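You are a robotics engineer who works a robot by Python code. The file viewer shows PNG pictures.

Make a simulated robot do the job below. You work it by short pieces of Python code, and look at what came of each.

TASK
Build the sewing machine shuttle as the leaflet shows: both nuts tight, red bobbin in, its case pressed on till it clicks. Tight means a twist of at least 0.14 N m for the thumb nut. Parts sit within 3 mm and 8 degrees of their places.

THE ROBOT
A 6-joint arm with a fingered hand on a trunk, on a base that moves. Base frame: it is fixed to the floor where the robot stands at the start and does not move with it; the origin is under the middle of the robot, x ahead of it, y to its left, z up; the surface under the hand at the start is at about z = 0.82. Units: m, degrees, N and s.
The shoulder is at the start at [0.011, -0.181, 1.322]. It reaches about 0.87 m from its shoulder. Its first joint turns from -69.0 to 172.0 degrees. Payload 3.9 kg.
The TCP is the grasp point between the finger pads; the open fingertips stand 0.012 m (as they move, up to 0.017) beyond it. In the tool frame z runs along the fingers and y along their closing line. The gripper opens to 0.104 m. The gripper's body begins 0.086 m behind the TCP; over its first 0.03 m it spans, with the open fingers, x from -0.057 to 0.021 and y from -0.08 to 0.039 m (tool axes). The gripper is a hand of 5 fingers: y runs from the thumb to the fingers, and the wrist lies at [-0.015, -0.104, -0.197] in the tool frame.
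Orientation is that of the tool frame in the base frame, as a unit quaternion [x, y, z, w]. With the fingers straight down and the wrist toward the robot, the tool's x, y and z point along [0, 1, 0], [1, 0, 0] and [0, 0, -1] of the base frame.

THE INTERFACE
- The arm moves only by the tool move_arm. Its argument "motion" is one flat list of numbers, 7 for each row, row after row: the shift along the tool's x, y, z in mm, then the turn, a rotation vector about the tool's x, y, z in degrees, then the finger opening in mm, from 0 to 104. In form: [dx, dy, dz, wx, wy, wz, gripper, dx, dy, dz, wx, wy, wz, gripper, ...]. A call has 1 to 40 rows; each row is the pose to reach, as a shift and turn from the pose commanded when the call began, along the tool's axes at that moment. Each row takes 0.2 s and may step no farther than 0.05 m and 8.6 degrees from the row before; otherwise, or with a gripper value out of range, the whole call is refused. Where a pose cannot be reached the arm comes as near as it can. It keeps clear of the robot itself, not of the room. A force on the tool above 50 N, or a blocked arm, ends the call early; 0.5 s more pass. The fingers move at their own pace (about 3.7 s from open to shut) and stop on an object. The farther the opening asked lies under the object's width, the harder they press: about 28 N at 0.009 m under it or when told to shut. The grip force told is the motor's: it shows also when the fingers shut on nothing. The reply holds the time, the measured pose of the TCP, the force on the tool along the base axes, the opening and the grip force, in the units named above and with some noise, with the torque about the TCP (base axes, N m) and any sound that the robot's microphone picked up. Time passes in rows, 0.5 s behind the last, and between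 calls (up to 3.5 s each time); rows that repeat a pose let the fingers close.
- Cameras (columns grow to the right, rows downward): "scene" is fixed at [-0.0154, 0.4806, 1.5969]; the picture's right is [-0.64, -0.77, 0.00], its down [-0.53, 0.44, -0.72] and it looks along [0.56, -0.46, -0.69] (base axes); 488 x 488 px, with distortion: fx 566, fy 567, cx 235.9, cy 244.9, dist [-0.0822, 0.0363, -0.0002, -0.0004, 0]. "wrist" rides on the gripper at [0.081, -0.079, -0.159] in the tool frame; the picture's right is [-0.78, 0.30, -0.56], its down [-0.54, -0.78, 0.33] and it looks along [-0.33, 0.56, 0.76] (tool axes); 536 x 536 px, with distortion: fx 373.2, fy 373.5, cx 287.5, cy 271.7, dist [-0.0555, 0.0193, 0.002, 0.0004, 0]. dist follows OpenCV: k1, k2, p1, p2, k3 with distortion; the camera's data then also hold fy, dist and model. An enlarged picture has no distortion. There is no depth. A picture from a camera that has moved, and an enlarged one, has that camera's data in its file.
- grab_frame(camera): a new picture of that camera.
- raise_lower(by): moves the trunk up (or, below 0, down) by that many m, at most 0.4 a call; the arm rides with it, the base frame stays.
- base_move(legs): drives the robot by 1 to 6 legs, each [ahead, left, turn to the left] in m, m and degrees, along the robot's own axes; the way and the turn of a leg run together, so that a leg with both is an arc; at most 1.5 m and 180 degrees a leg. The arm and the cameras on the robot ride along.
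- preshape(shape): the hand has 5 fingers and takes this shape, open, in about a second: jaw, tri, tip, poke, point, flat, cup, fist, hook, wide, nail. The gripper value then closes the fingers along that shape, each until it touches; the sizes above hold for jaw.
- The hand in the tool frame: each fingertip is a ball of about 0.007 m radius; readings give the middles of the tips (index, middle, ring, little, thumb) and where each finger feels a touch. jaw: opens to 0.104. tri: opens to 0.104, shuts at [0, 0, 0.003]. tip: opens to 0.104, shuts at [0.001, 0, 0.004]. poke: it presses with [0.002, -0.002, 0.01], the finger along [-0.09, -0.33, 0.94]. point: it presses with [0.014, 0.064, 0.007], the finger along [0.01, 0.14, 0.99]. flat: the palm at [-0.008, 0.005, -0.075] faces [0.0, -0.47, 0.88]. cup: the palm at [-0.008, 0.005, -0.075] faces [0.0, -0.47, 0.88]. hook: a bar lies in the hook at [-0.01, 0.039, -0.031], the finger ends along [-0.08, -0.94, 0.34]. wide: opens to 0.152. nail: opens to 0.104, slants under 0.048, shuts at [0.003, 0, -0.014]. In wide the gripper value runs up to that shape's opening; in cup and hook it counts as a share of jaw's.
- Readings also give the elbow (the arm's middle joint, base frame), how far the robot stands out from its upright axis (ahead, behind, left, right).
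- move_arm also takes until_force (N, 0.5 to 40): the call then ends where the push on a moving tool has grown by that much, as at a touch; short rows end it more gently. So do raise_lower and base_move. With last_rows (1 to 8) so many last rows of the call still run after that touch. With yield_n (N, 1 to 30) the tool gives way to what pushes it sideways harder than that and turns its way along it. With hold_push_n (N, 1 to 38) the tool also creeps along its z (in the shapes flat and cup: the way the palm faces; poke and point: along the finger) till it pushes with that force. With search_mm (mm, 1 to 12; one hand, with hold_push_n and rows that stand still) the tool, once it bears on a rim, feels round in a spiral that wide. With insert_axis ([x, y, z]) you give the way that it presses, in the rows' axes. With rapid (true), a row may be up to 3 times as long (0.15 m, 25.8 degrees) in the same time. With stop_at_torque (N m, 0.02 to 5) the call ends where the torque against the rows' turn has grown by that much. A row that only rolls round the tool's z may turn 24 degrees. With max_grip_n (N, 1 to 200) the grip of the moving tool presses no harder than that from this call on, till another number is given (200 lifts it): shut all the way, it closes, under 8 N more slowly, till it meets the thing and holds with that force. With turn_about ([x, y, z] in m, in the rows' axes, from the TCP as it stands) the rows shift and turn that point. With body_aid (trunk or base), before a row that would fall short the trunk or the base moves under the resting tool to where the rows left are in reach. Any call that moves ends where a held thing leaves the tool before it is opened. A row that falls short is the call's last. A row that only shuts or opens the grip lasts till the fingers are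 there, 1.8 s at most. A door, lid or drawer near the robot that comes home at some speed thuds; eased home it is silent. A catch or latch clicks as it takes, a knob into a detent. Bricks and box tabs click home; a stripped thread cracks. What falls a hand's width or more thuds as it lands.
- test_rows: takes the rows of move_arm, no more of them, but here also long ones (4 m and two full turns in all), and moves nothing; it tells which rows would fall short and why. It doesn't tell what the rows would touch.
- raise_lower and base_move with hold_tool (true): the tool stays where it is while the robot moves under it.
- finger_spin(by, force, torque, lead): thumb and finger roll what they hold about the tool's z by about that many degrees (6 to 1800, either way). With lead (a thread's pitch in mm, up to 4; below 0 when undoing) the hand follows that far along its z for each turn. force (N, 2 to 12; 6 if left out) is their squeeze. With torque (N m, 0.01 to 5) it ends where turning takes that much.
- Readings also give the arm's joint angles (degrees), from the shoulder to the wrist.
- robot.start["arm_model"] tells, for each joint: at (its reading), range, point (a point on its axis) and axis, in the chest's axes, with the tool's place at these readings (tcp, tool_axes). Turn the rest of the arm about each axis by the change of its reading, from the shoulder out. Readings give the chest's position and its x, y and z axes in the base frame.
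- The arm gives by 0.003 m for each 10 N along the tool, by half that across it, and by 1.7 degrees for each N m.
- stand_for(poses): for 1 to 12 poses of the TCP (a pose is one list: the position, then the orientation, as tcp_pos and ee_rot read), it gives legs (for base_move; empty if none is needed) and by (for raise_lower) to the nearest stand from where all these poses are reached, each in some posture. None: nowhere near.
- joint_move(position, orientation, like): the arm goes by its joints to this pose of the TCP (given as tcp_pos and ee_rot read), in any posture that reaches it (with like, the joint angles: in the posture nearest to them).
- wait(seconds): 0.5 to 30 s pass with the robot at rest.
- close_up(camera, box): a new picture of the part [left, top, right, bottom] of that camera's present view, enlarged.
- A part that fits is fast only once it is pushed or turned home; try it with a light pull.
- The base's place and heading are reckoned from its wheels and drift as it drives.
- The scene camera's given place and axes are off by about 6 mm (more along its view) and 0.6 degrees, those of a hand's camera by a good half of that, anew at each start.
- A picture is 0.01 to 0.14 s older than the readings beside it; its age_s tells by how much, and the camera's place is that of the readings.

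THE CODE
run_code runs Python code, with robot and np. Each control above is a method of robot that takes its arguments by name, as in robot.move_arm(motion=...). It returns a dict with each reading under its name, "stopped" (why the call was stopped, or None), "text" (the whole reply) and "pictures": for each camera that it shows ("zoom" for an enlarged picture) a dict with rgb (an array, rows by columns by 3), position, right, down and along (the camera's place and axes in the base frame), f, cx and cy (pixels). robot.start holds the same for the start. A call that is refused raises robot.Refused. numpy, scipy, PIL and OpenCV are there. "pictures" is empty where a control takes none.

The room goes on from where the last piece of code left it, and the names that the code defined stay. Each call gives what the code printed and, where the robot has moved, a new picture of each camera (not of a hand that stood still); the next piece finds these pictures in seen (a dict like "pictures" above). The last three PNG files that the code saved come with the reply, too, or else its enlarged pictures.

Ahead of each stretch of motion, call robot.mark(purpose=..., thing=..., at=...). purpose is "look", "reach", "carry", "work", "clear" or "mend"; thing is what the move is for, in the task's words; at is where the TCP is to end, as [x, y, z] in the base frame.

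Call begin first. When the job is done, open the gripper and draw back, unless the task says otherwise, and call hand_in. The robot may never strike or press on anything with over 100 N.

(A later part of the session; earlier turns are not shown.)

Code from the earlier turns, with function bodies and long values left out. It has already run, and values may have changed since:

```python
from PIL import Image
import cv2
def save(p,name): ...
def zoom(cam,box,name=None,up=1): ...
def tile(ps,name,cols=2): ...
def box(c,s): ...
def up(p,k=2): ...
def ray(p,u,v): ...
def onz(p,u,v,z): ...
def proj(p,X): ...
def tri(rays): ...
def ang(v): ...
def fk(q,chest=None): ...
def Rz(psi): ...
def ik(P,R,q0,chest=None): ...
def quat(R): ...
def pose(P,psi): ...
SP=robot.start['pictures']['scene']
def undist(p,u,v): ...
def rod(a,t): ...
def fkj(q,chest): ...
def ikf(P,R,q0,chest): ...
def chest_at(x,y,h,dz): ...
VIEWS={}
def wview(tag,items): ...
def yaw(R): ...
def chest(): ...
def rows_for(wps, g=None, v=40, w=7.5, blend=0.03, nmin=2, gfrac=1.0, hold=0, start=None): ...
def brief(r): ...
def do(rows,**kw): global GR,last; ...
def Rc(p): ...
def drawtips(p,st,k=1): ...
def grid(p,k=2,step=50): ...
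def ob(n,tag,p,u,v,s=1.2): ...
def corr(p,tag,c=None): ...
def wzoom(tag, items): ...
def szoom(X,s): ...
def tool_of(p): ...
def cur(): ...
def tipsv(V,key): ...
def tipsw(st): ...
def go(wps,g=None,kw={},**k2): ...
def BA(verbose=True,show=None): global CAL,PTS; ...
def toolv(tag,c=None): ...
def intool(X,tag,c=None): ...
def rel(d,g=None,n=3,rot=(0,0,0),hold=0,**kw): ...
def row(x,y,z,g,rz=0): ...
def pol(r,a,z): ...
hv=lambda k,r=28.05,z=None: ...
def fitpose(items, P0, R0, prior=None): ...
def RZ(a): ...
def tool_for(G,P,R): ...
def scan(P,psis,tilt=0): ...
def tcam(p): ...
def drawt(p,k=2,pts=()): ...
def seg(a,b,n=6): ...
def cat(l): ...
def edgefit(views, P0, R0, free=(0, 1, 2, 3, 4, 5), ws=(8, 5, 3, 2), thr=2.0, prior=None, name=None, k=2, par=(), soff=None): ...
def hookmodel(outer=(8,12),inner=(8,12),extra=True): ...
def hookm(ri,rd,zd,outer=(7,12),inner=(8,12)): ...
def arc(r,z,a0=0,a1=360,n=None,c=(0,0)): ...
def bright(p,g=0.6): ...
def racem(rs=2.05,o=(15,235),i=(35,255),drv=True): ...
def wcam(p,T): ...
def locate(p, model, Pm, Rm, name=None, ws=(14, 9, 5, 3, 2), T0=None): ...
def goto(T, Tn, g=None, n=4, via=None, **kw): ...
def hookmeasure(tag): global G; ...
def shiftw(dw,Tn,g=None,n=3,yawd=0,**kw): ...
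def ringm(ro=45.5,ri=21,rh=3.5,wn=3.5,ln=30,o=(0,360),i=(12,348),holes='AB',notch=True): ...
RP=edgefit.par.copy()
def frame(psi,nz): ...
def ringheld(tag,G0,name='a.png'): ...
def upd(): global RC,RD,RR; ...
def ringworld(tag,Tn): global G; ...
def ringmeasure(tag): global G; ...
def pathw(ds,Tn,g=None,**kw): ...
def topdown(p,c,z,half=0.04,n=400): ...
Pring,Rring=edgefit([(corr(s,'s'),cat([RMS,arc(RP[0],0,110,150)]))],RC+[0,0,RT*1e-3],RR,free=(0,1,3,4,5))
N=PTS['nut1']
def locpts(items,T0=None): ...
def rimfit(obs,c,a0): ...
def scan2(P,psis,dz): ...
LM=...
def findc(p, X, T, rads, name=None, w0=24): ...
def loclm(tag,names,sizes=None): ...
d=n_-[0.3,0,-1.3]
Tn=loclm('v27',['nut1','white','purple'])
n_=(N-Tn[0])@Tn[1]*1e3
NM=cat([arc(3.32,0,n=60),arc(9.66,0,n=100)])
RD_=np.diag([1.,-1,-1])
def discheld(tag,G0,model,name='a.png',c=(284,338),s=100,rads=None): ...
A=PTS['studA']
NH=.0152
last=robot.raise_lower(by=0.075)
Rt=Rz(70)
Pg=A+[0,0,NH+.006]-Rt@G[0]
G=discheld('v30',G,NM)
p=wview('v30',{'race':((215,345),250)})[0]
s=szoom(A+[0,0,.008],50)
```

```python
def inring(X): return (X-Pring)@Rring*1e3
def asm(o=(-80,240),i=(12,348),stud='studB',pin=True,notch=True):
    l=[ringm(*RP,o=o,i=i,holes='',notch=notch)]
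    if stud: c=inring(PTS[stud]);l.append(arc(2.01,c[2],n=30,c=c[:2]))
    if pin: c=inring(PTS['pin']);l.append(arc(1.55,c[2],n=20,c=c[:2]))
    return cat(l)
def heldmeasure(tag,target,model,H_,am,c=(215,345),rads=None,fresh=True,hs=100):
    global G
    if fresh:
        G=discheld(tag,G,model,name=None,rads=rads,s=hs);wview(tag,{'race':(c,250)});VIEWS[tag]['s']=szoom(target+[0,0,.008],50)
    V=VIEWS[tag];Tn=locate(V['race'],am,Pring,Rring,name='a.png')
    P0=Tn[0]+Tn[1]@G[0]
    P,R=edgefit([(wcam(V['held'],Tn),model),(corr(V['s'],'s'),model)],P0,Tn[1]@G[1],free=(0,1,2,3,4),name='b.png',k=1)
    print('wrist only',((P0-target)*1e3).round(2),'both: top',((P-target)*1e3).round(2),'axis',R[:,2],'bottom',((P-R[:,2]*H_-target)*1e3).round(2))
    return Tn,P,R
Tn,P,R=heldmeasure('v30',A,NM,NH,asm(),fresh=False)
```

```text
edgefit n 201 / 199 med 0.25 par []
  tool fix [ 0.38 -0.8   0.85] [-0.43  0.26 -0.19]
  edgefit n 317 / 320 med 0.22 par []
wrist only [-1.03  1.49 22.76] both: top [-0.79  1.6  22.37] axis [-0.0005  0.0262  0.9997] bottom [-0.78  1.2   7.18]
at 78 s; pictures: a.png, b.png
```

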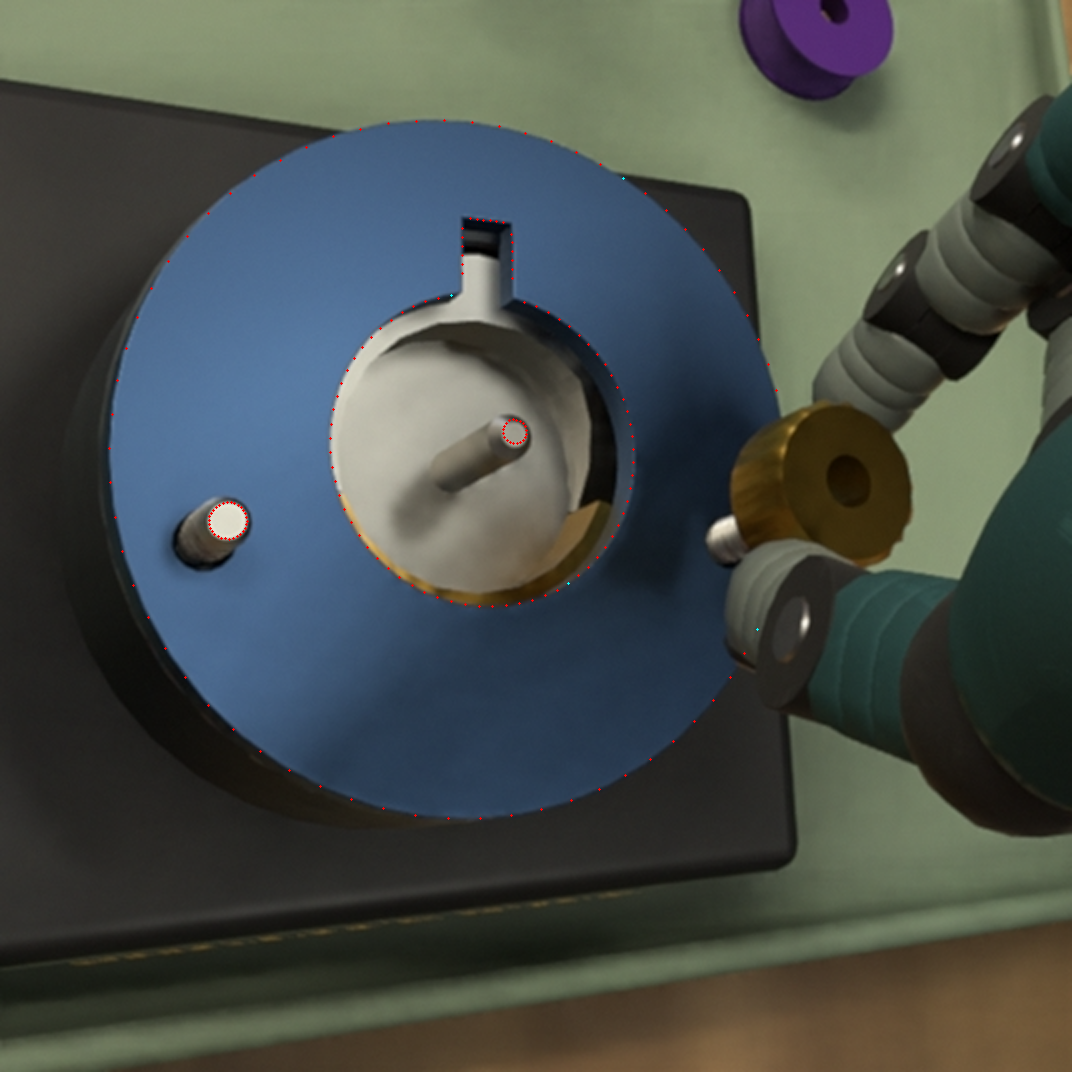

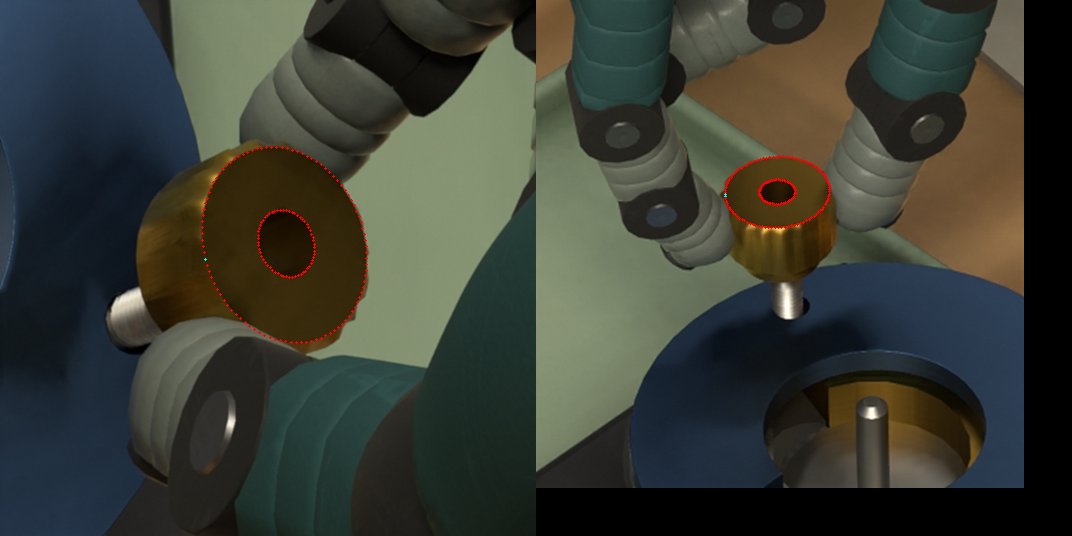

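```python
shiftw([0.8,-1.25,-6.0],Tn,n=3,until_force=3)
Tn,P,R=heldmeasure('v31',A,NM,NH,asm())
```

```text
t 79.1 stop: None tcp [0.6086, 0.0181, 0.9003] yaw 70.0 z [ 0.002 -0.002 -1.   ] F [0.3, -0.8, -1.0] T [-0.03, 0.0, -0.03] grip 0.0154 6.3
   fingertips: [[-0.0003, 0.0162, 0.0043], [-0.0077, -0.0023, -0.0584], [-0.0249, -0.004, -0.0659], [-0.037, -0.0049, -0.071], [-0.0005, -0.0151, 0.0034]] | touch: [[0.0009, 0.0117, 0.0039], -, -, -, [0.0001, -0.0092, 0.0027]] | joint angles: [16.5, 49.3, 0.0, 83.2, 73.8, -74.7, -45.8] | joints allow a turn about the tool's z of: [170.0, -50.0] | chest position: [-0.0523, 0.1632, 1.2863]
   cam-tcp [0.6088 0.019  0.8982] yaw 69.90 z [ 0.0029 -0.0018 -1.    ]
  edgefit n 77 / 80 med 0.23 par [1.]
  edgefit n 159 / 160 med 0.01 par []
held in tool [ 0.83  0.62 -1.73] [ 0.0048  0.0211 -0.9998] tilt 1.2
  edgefit n 202 / 199 med 0.26 par []
  tool fix [-0.41 -0.76 -0.09] [-0.42  0.2  -0.13]
  edgefit n 315 / 320 med 0.24 par []
wrist only [-0.82 -1.76 17.45] both: top [-0.46 -1.6  16.88] axis [-0.001   0.0244  0.9997] bottom [-0.45 -1.97  1.68]
at 79 s; pictures: scene, wrist, a.png, b.png
```

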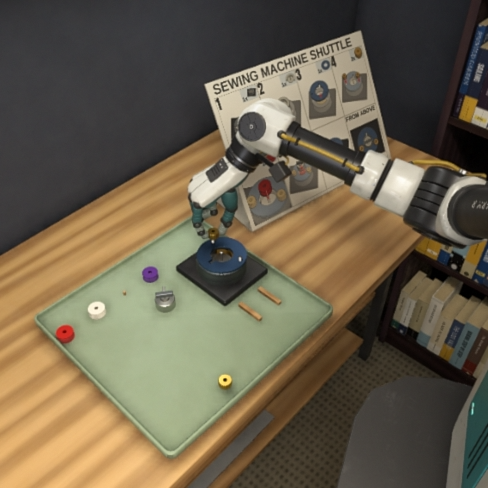

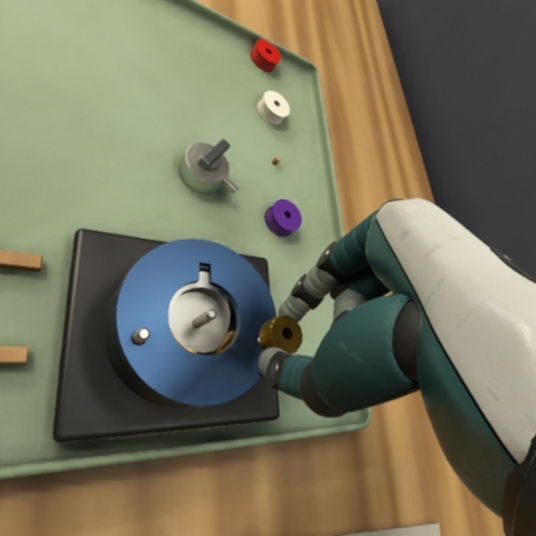

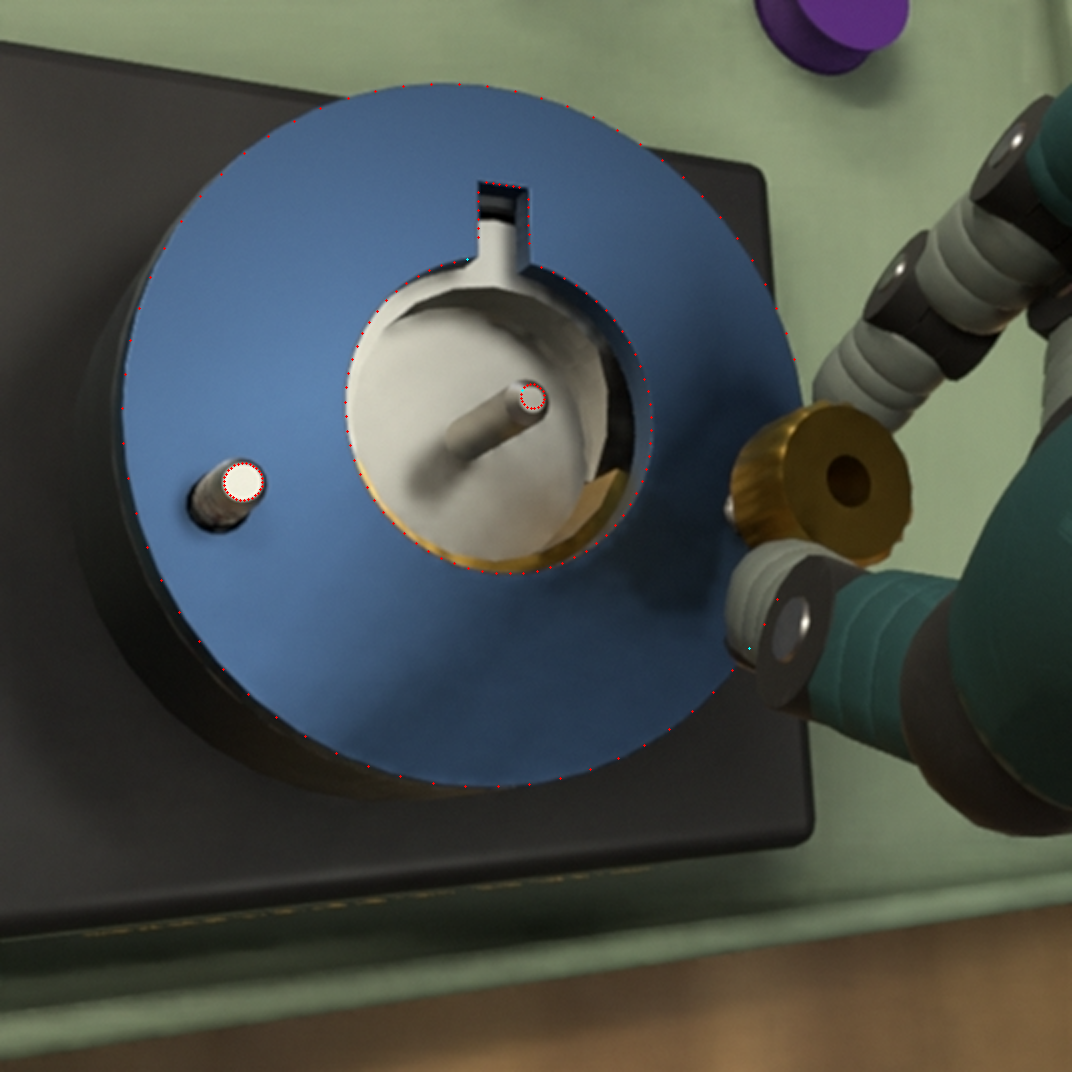

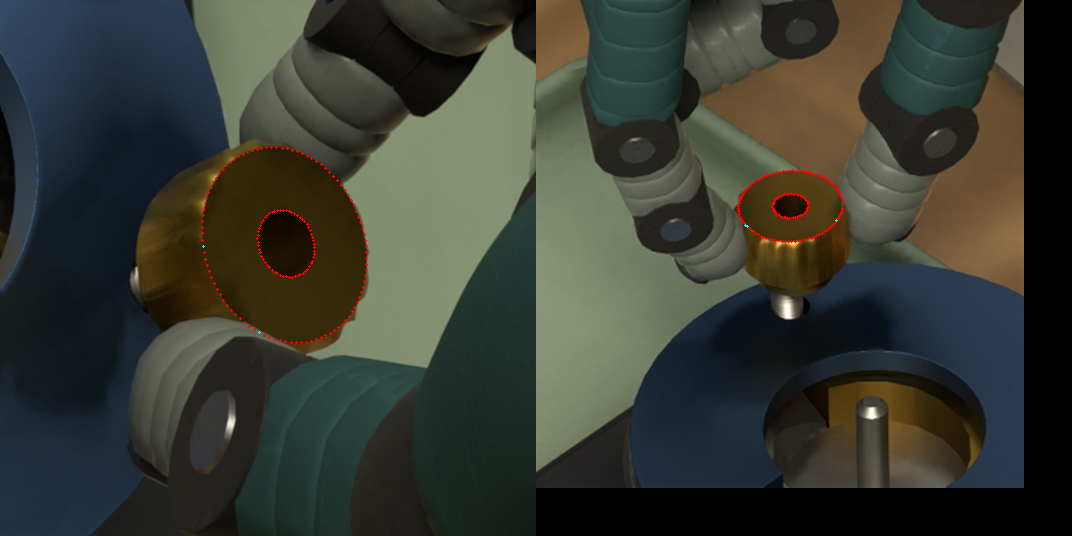

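```python
shiftw([0.45,1.6,-1.0],Tn,n=2,until_force=3)
Tn,P,R=heldmeasure('v32',A,NM,NH,asm())
```

```text
t 79.9 stop: None tcp [0.61, 0.0197, 0.8981] yaw 70.0 z [ 0.002 -0.002 -1.   ] F [0.6, 0.4, -0.2] T [0.01, 0.03, 0.01] grip 0.0172 5.9
   fingertips: [[-0.0003, 0.0162, 0.0043], [-0.0077, -0.0023, -0.0584], [-0.0249, -0.004, -0.0659], [-0.037, -0.0049, -0.071], [-0.0005, -0.0151, 0.0034]] | touch: [[-0.0009, 0.0109, 0.0041], -, -, -, [-0.0006, -0.0091, 0.0033]] | joint angles: [17.0, 48.7, 0.0, 82.8, 73.2, -74.9, -46.0] | joints allow a turn about the tool's z of: [180.0, -50.0] | chest position: [-0.0522, 0.1633, 1.2863]
   cam-tcp [0.6092 0.0208 0.8962] yaw 70.07 z [ 0.0016 -0.0016 -1.    ]
  edgefit n 80 / 80 med 0.48 par [1.]
  edgefit n 158 / 160 med 0.03 par []
held in tool [ 0.61  0.61 -2.29] [ 0.0063  0.0487 -0.9988] tilt 2.8
  edgefit n 203 / 199 med 0.25 par []
  tool fix [ 0.22 -0.69  0.43] [-0.34  0.17 -0.37]
  edgefit n 315 / 320 med 0.22 par []
wrist only [ 0.46  0.07 16.5 ] both: top [ 0.83  0.24 15.93] axis [0.0066 0.053  0.9986] bottom [ 0.73 -0.56  0.75]
at 80 s; pictures: scene, wrist, a.png, b.png
```

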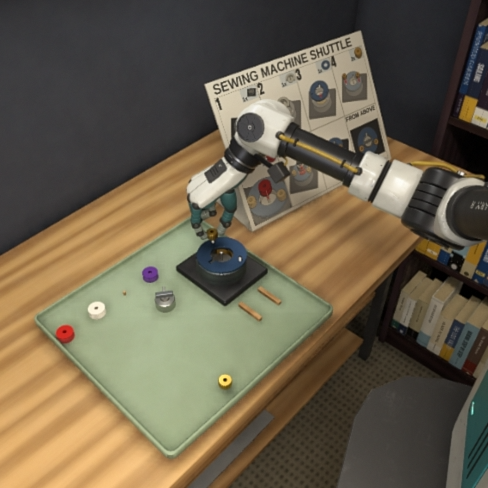

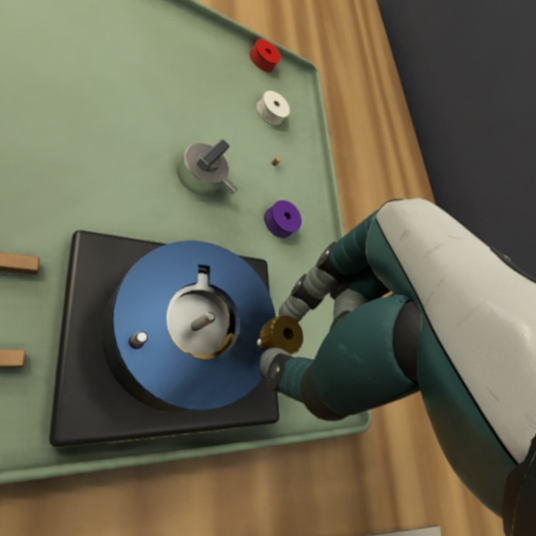

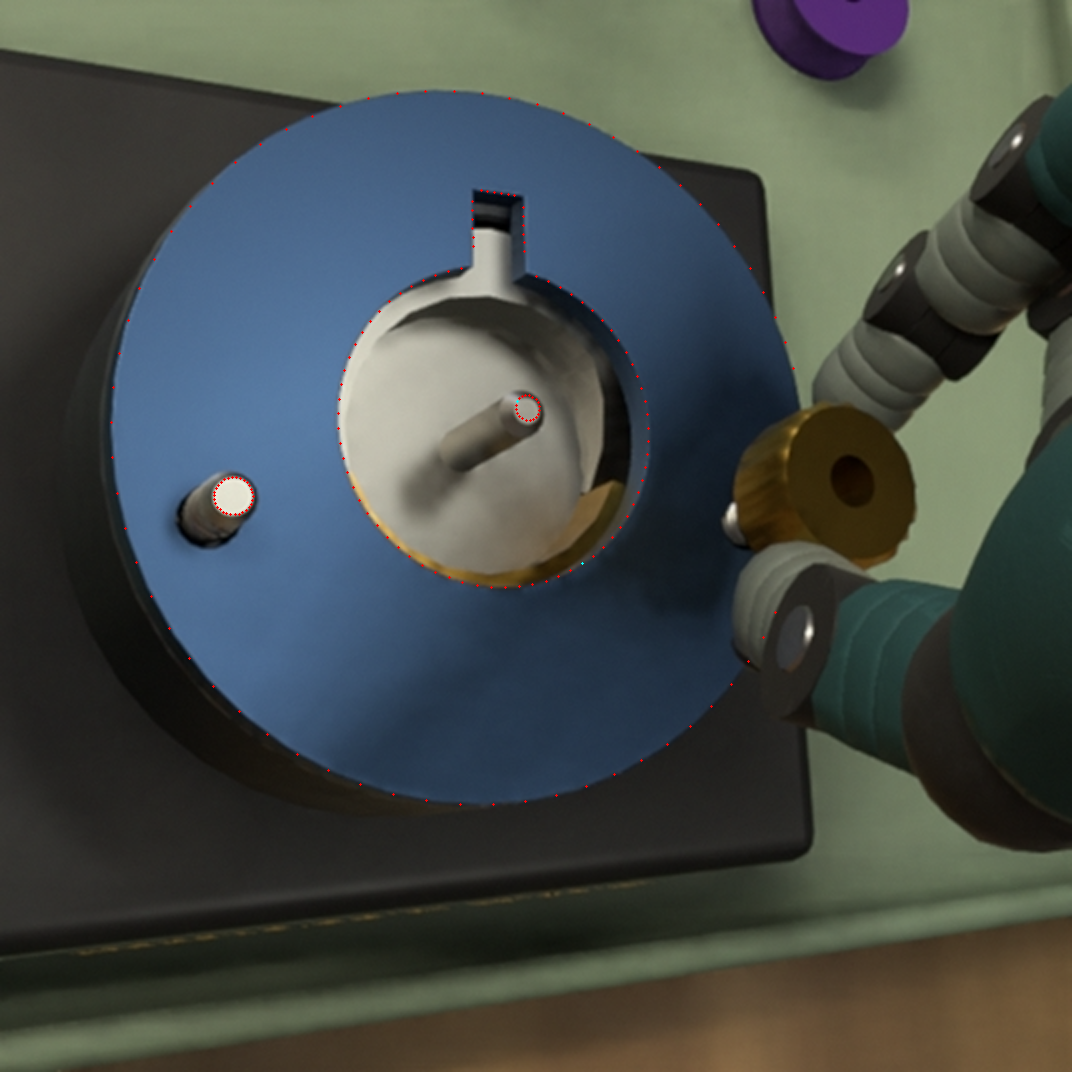

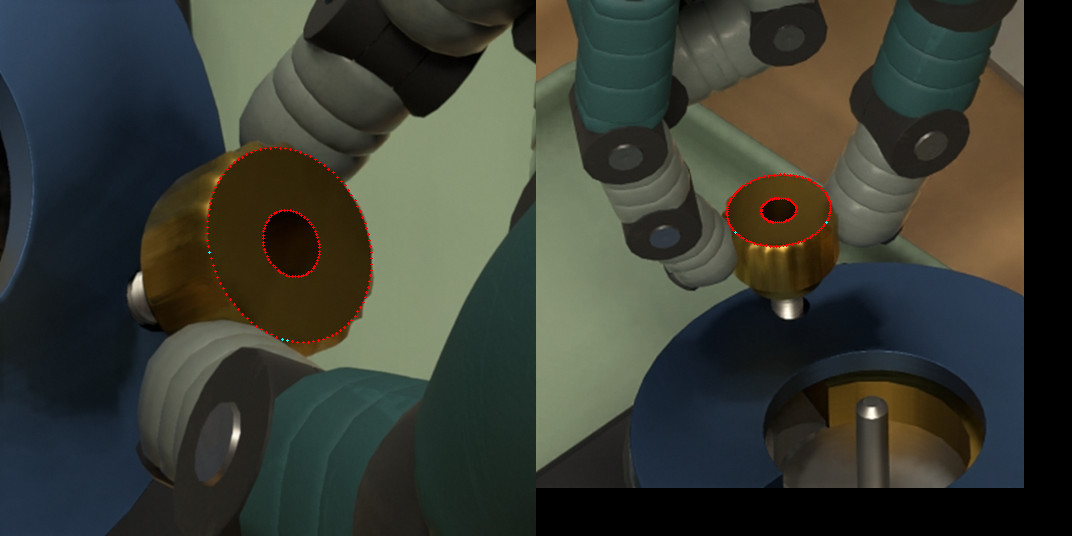

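```python
pathw([(-.5,.4,-1),(-.5,.4,-2),(-.5,.4,-3),(-.5,.4,-4),(-.5,.4,-5),(-.5,.4,-6)],Tn,until_force=2.5)
Tn,P,R=heldmeasure('v33',A,NM,NH,asm())
```

```text
t 81.4 stop: None tcp [0.6108, 0.0204, 0.8944] yaw 70.0 z [ 0.002 -0.002 -1.   ] F [-1.3, -0.5, 1.5] T [0.0, -0.03, 0.02] grip 0.0174 6.3
   fingertips: [[-0.0003, 0.0162, 0.0043], [-0.0077, -0.0023, -0.0584], [-0.0249, -0.004, -0.0659], [-0.037, -0.0049, -0.071], [-0.0005, -0.0151, 0.0034]] | touch: [[0.0003, 0.0109, 0.0043], -, -, -, [0.0, -0.0096, 0.0034]] | joint angles: [16.9, 48.3, 0.0, 82.2, 73.0, -74.6, -46.6] | joints allow a turn about the tool's z of: [200.0, -50.0] | chest position: [-0.0527, 0.1634, 1.2864]
   cam-tcp [0.6084 0.0202 0.8911]
  edgefit n 80 / 80 med 0.12 par [1.]
  edgefit n 155 / 160 med 0.02 par []
held in tool [ 0.98  0.05 -2.61] [-0.0085  0.0004 -1.    ] tilt 0.5
  edgefit n 202 / 199 med 0.25 par []
  tool fix [ 0.78 -0.27  1.08] [-0.23  0.1  -0.34]
  edgefit n 308 / 320 med 0.24 par []
wrist only [-0.36 -0.51 12.42] both: top [ 0.06 -0.31 11.78] axis [0.0013 0.0002 1.    ] bottom [ 0.04 -0.32 -3.42]
at 81 s; pictures: scene, wrist, a.png, b.png
```

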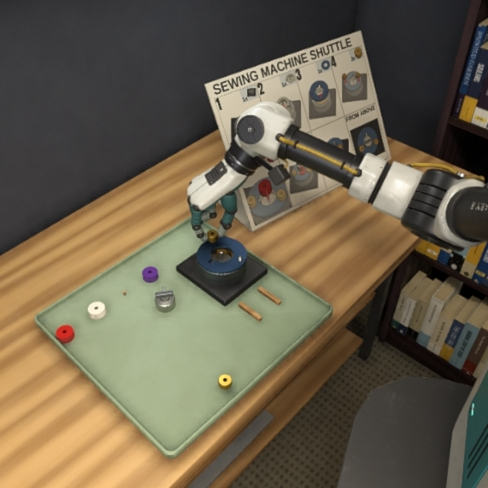

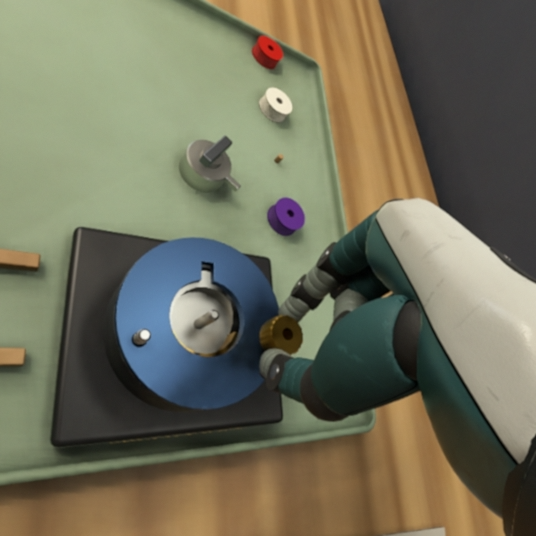

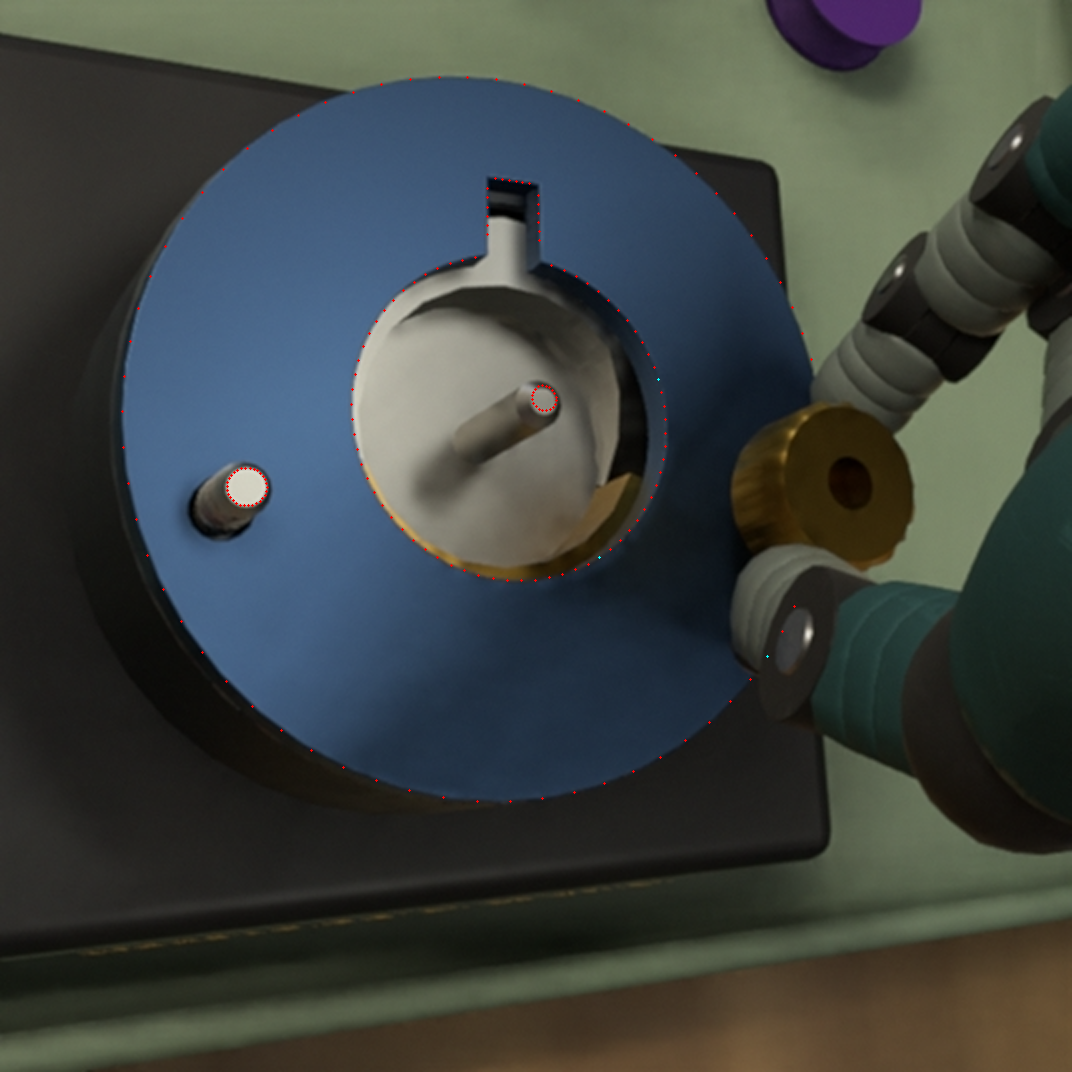

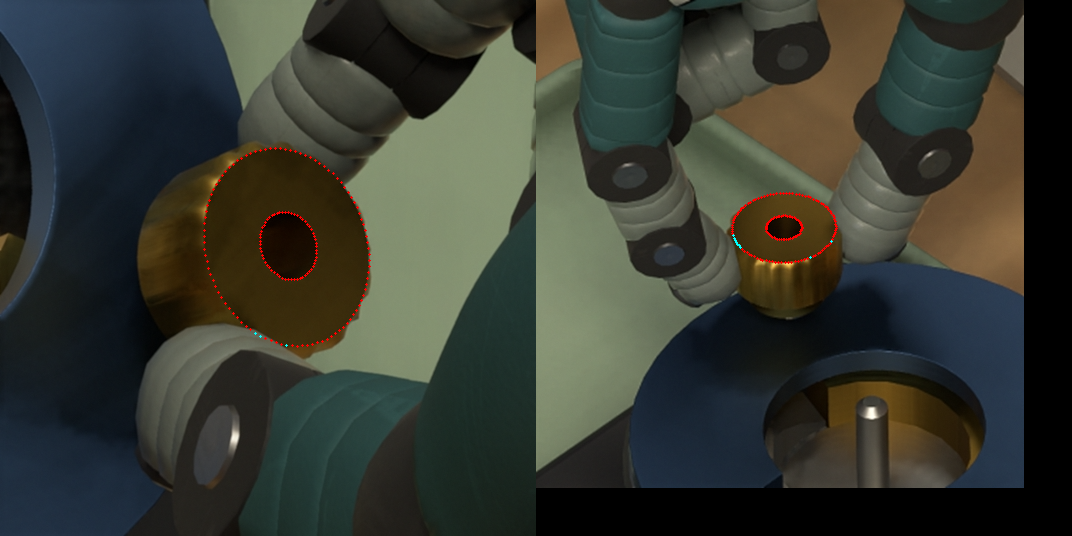

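```python
robot.mark(purpose='work',thing='thumb nut',at=[float(A[0]),float(A[1]),0.888])
def nutz(target,name='b.png',z0=.011):
    s=szoom(target+[0,0,.005],40);q=corr(s,'s')
    uv=findc(q,target+[0,0,z0],None,LM['nut1'],w0=12)
    zs=np.linspace(0,.03,601);e=np.linalg.norm(proj(q,target+zs[:,None]*[0,0,1.])-uv,axis=1)
    print('nut top above stud top mm',round(zs[e.argmin()]*1e3,2),'miss px',e.min().round(1))
    im=up(s,2).copy();cv2.drawMarker(im,(int(uv[0]*2),int(uv[1]*2)),(0,255,255),cv2.MARKER_CROSS,16,1);Image.fromarray(im).save(name)
    return zs[e.argmin()]
nutz(A,'a.png')
last=robot.finger_spin(by=360,force=6,torque=0.2,lead=1.0);brief(last)
nutz(A)
```

```text
edgefit n 77 / 80 med 0.23 par [1.]
nut top above stud top mm 11.9 miss px 1.9
t 99.9 stop: None tcp [0.6094, 0.0207, 0.8934] yaw 70.0 z [ 0.002 -0.002 -1.   ] F [0.1, 0.0, -0.3] T [0.03, 0.01, 0.02] grip 0.0245 0.0
   fingertips: [[0.0065, 0.0196, 0.0049], [-0.008, -0.0032, -0.0509], [-0.0252, -0.0059, -0.0592], [-0.0374, -0.0062, -0.065], [-0.0069, -0.0176, 0.0036]] | joint angles: [17.0, 48.2, 0.0, 82.1, 72.8, -74.6, -46.7] | chest position: [-0.0524, 0.1632, 1.2863] | fingers rolled: 360.0 | strokes: 9
  edgefit n 77 / 80 med 0.2 par [1.]
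nut top above stud top mm 10.6 miss px 2.4
at 100 s; pictures: scene, wrist, a.png, b.png
```

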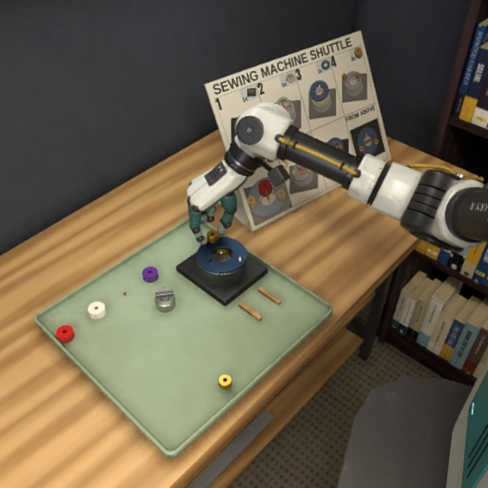

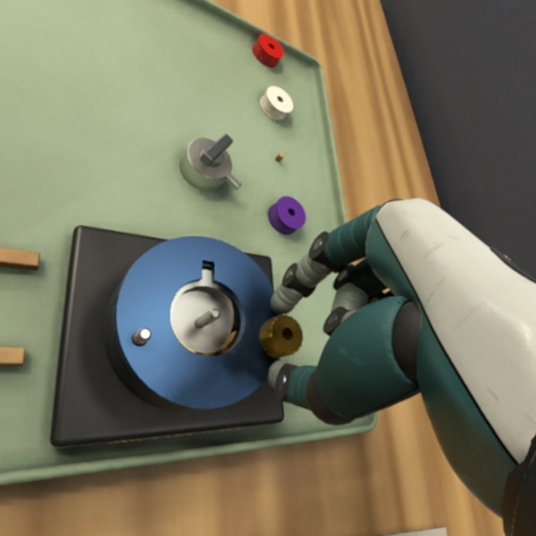

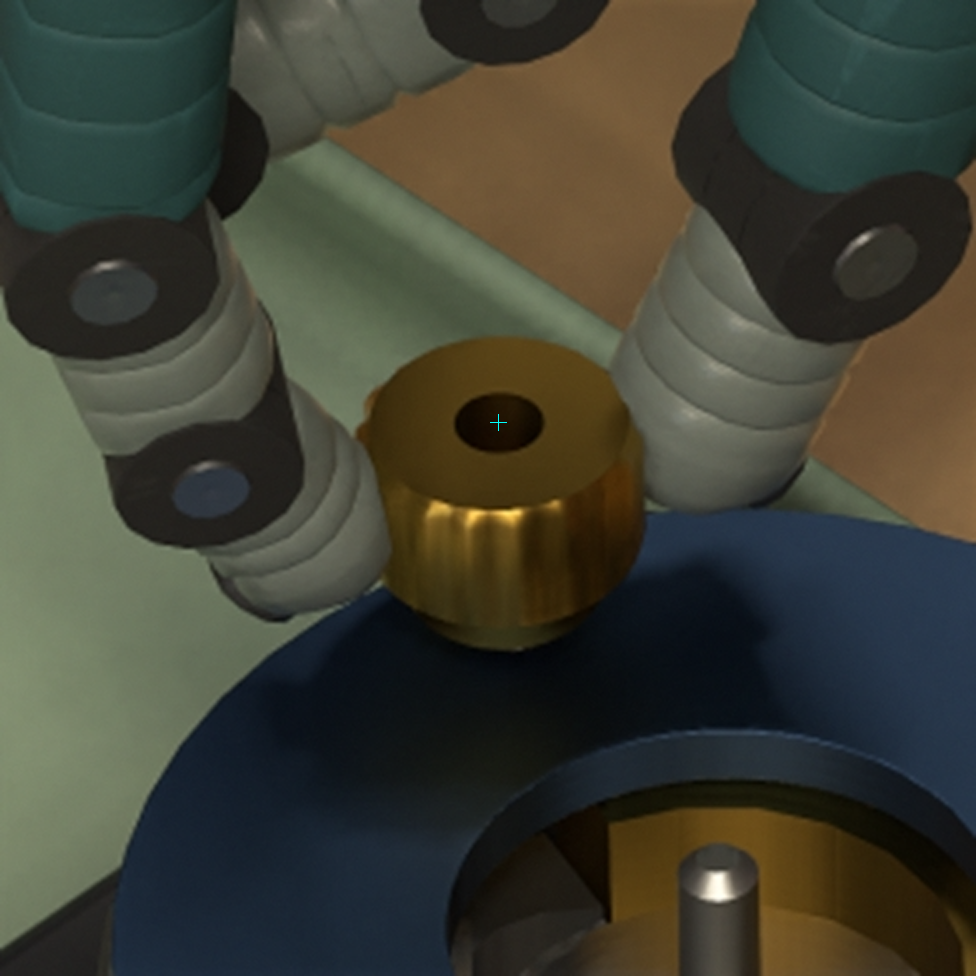

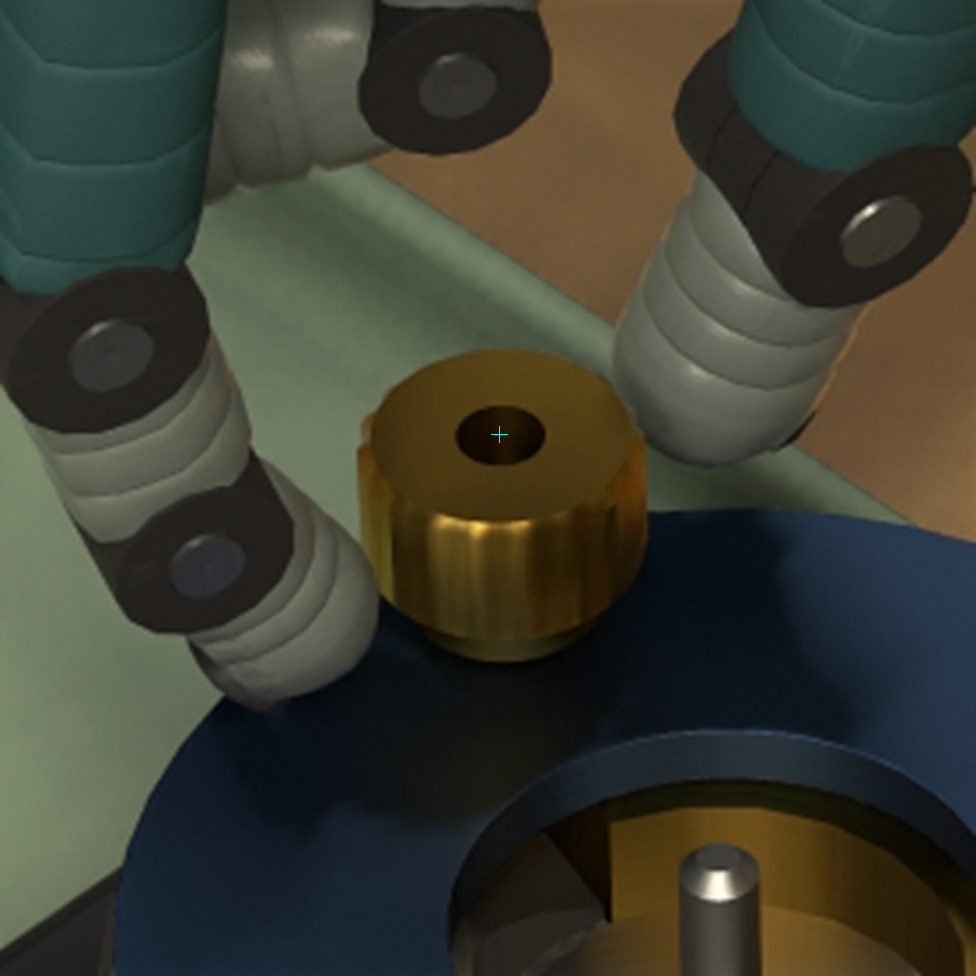

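```python
last=robot.finger_spin(by=1400,force=6,torque=0.2,lead=1.2);brief(last)
nutz(A,z0=.007)
```

```text
t 173.9 stop: it turns too hard, or the strokes slip, at about 0.11 N m tcp [0.5903, 0.0016, 0.8882] yaw -102.7 z [-0.009 -0.009 -1.   ] F [-3.1, 1.9, 0.0] T [0.03, 0.0, 0.08] grip 0.0311 0.0
   mean force: [-2.09, -0.17, 0.64] | fingertips: [[0.0009, 0.0217, 0.0037], [-0.009, -0.0043, -0.0477], [-0.0253, -0.0081, -0.0546], [-0.0366, -0.0083, -0.0618], [-0.001, -0.0234, 0.0034]] | touch: [-, -, -, -, [0.0055, -0.0256, 0.0048]] | joint angles: [35.8, 17.1, 0.0, 60.9, -19.8, -116.5, 114.7] | chest position: [-0.0533, 0.1651, 1.2867] | fingers rolled: 1123.0 | strokes: 24 | stopped: it turns too hard, or the strokes slip, at about 0.11 N m
  edgefit n 34 / 80 med 0.4 par [0.99]
nut top above stud top mm 0.45 miss px 8.1
at 174 s; pictures: scene, wrist, b.png
```

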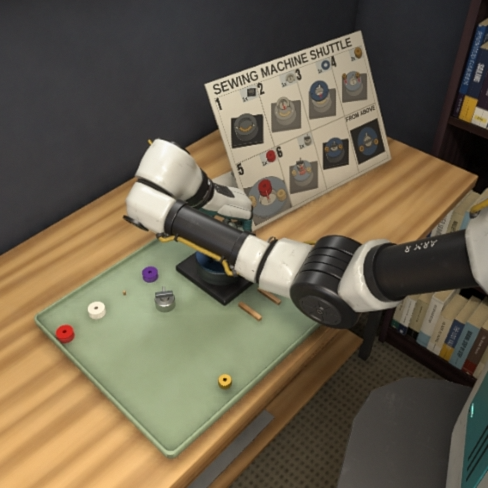

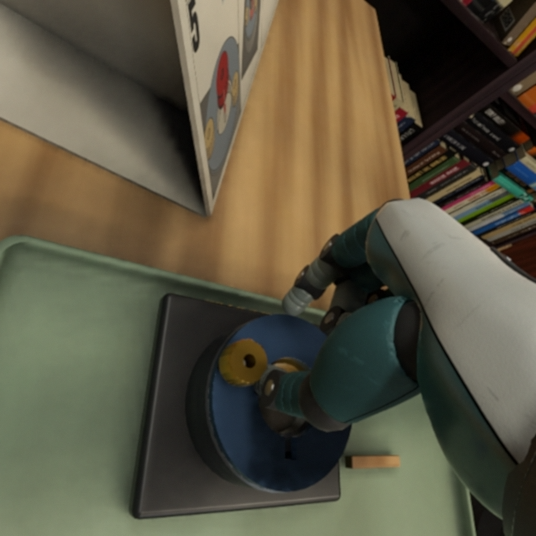

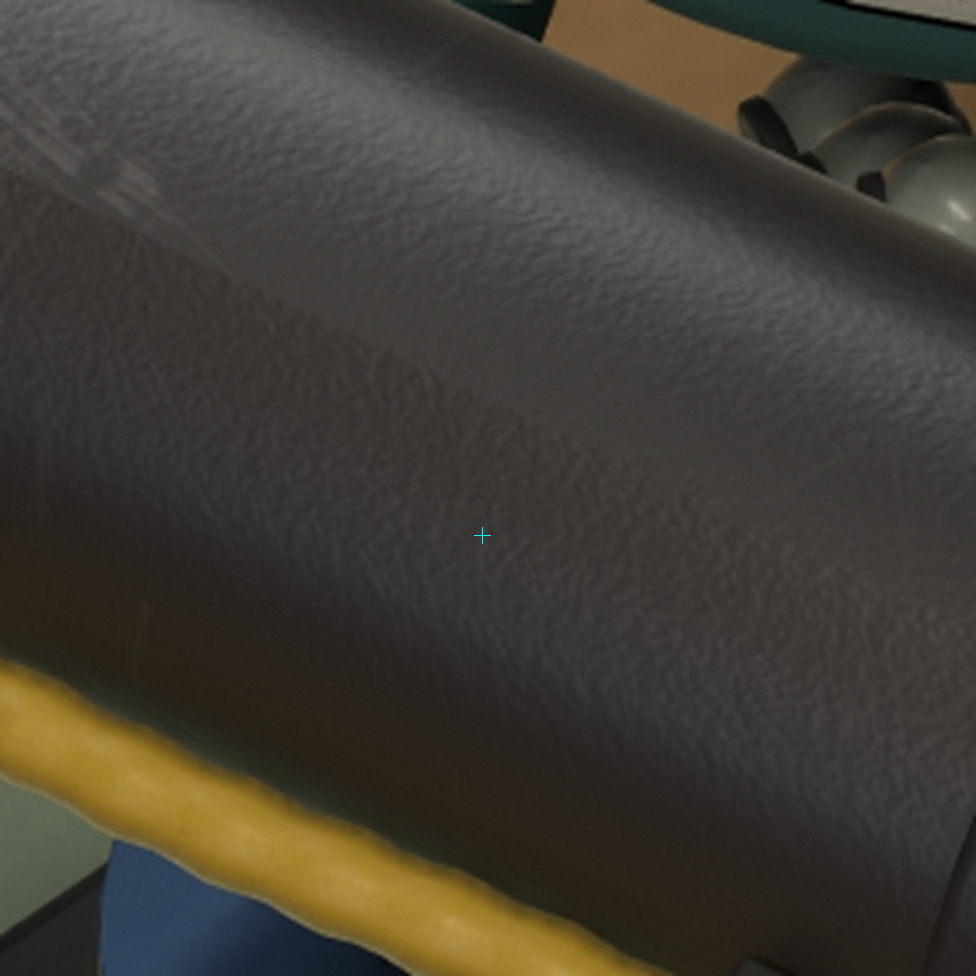

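```python
print(last['text']);print(cur())
ps=wview('v34',{'race':((265,405),250),'nut':((255,365),100)})
Pt,Rt=cur();q=wcam(ps[0],(Pt,Rt))
im=cv2.resize(bright(ps[0]),None,fx=2,fy=2,interpolation=cv2.INTER_CUBIC)
X=asm(o=(0,360))[0]
for uv in proj(q,np.vstack([Pring+X@Rring.T,A+[0,0,.007]+NM[0]])): cv2.circle(im,(int(uv[0]*2),int(uv[1]*2)),1,(255,0,0),-1)
Image.fromarray(im).save('a.png');Image.fromarray(cv2.resize(bright(ps[1]),None,fx=2,fy=2,interpolation=cv2.INTER_CUBIC)).save('b.png')
s=zoom('scene',[160,210,320,370]);s0=robot.grab_frame(camera='scene')['pictures']['scene']
tile([s,cv2.absdiff(up(s0,1),up(SP,1))],'c.png')
```

```text
t: 173.9
tcp_pos: [0.5903, 0.0016, 0.8882]
ee_rot: [0.994, -0.111, -0.004, 0.005]
wrist_force: [-3.1, 1.9, 0.0]
mean force: [-2.09, -0.17, 0.64]
torque: [0.03, 0.0, 0.08]
grip_width: 0.0311
gripper_force: 0.0
shape: tip
fingertips: [[0.0009, 0.0217, 0.0037], [-0.009, -0.0043, -0.0477], [-0.0253, -0.0081, -0.0546], [-0.0366, -0.0083, -0.0618], [-0.001, -0.0234, 0.0034]]
touch: [-, -, -, -, [0.0055, -0.0256, 0.0048]]
joint angles: [35.8, 17.1, 0.0, 60.9, -19.8, -116.5, 114.7]
elbow: [0.3012, 0.0525, 1.0445]
trunk travel left (down, up): [-0.39, 0.068]
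robot x, y, heading: [-0.0315, 0.1779, 30.4]
stands out: [0.568, 0.315, 0.285, 0.511]
chest position: [-0.0533, 0.1651, 1.2867]
chest axes: [[0.8625, 0.5059, -0.0141], [-0.5059, 0.8626, 0.0023], [0.0133, 0.0052, 0.9999]]
fingers rolled: 1123.0
strokes: 24
stopped: it turns too hard, or the strokes slip, at about 0.11 N m
(array([0.5902, 0.0011, 0.8861]), array([[ 0.9753, -0.2209, -0.0095],
       [-0.2209, -0.9752, -0.0096],
       [-0.0072,  0.0115, -0.9999]]))
at 174 s; pictures: a.png, b.png, c.png
```

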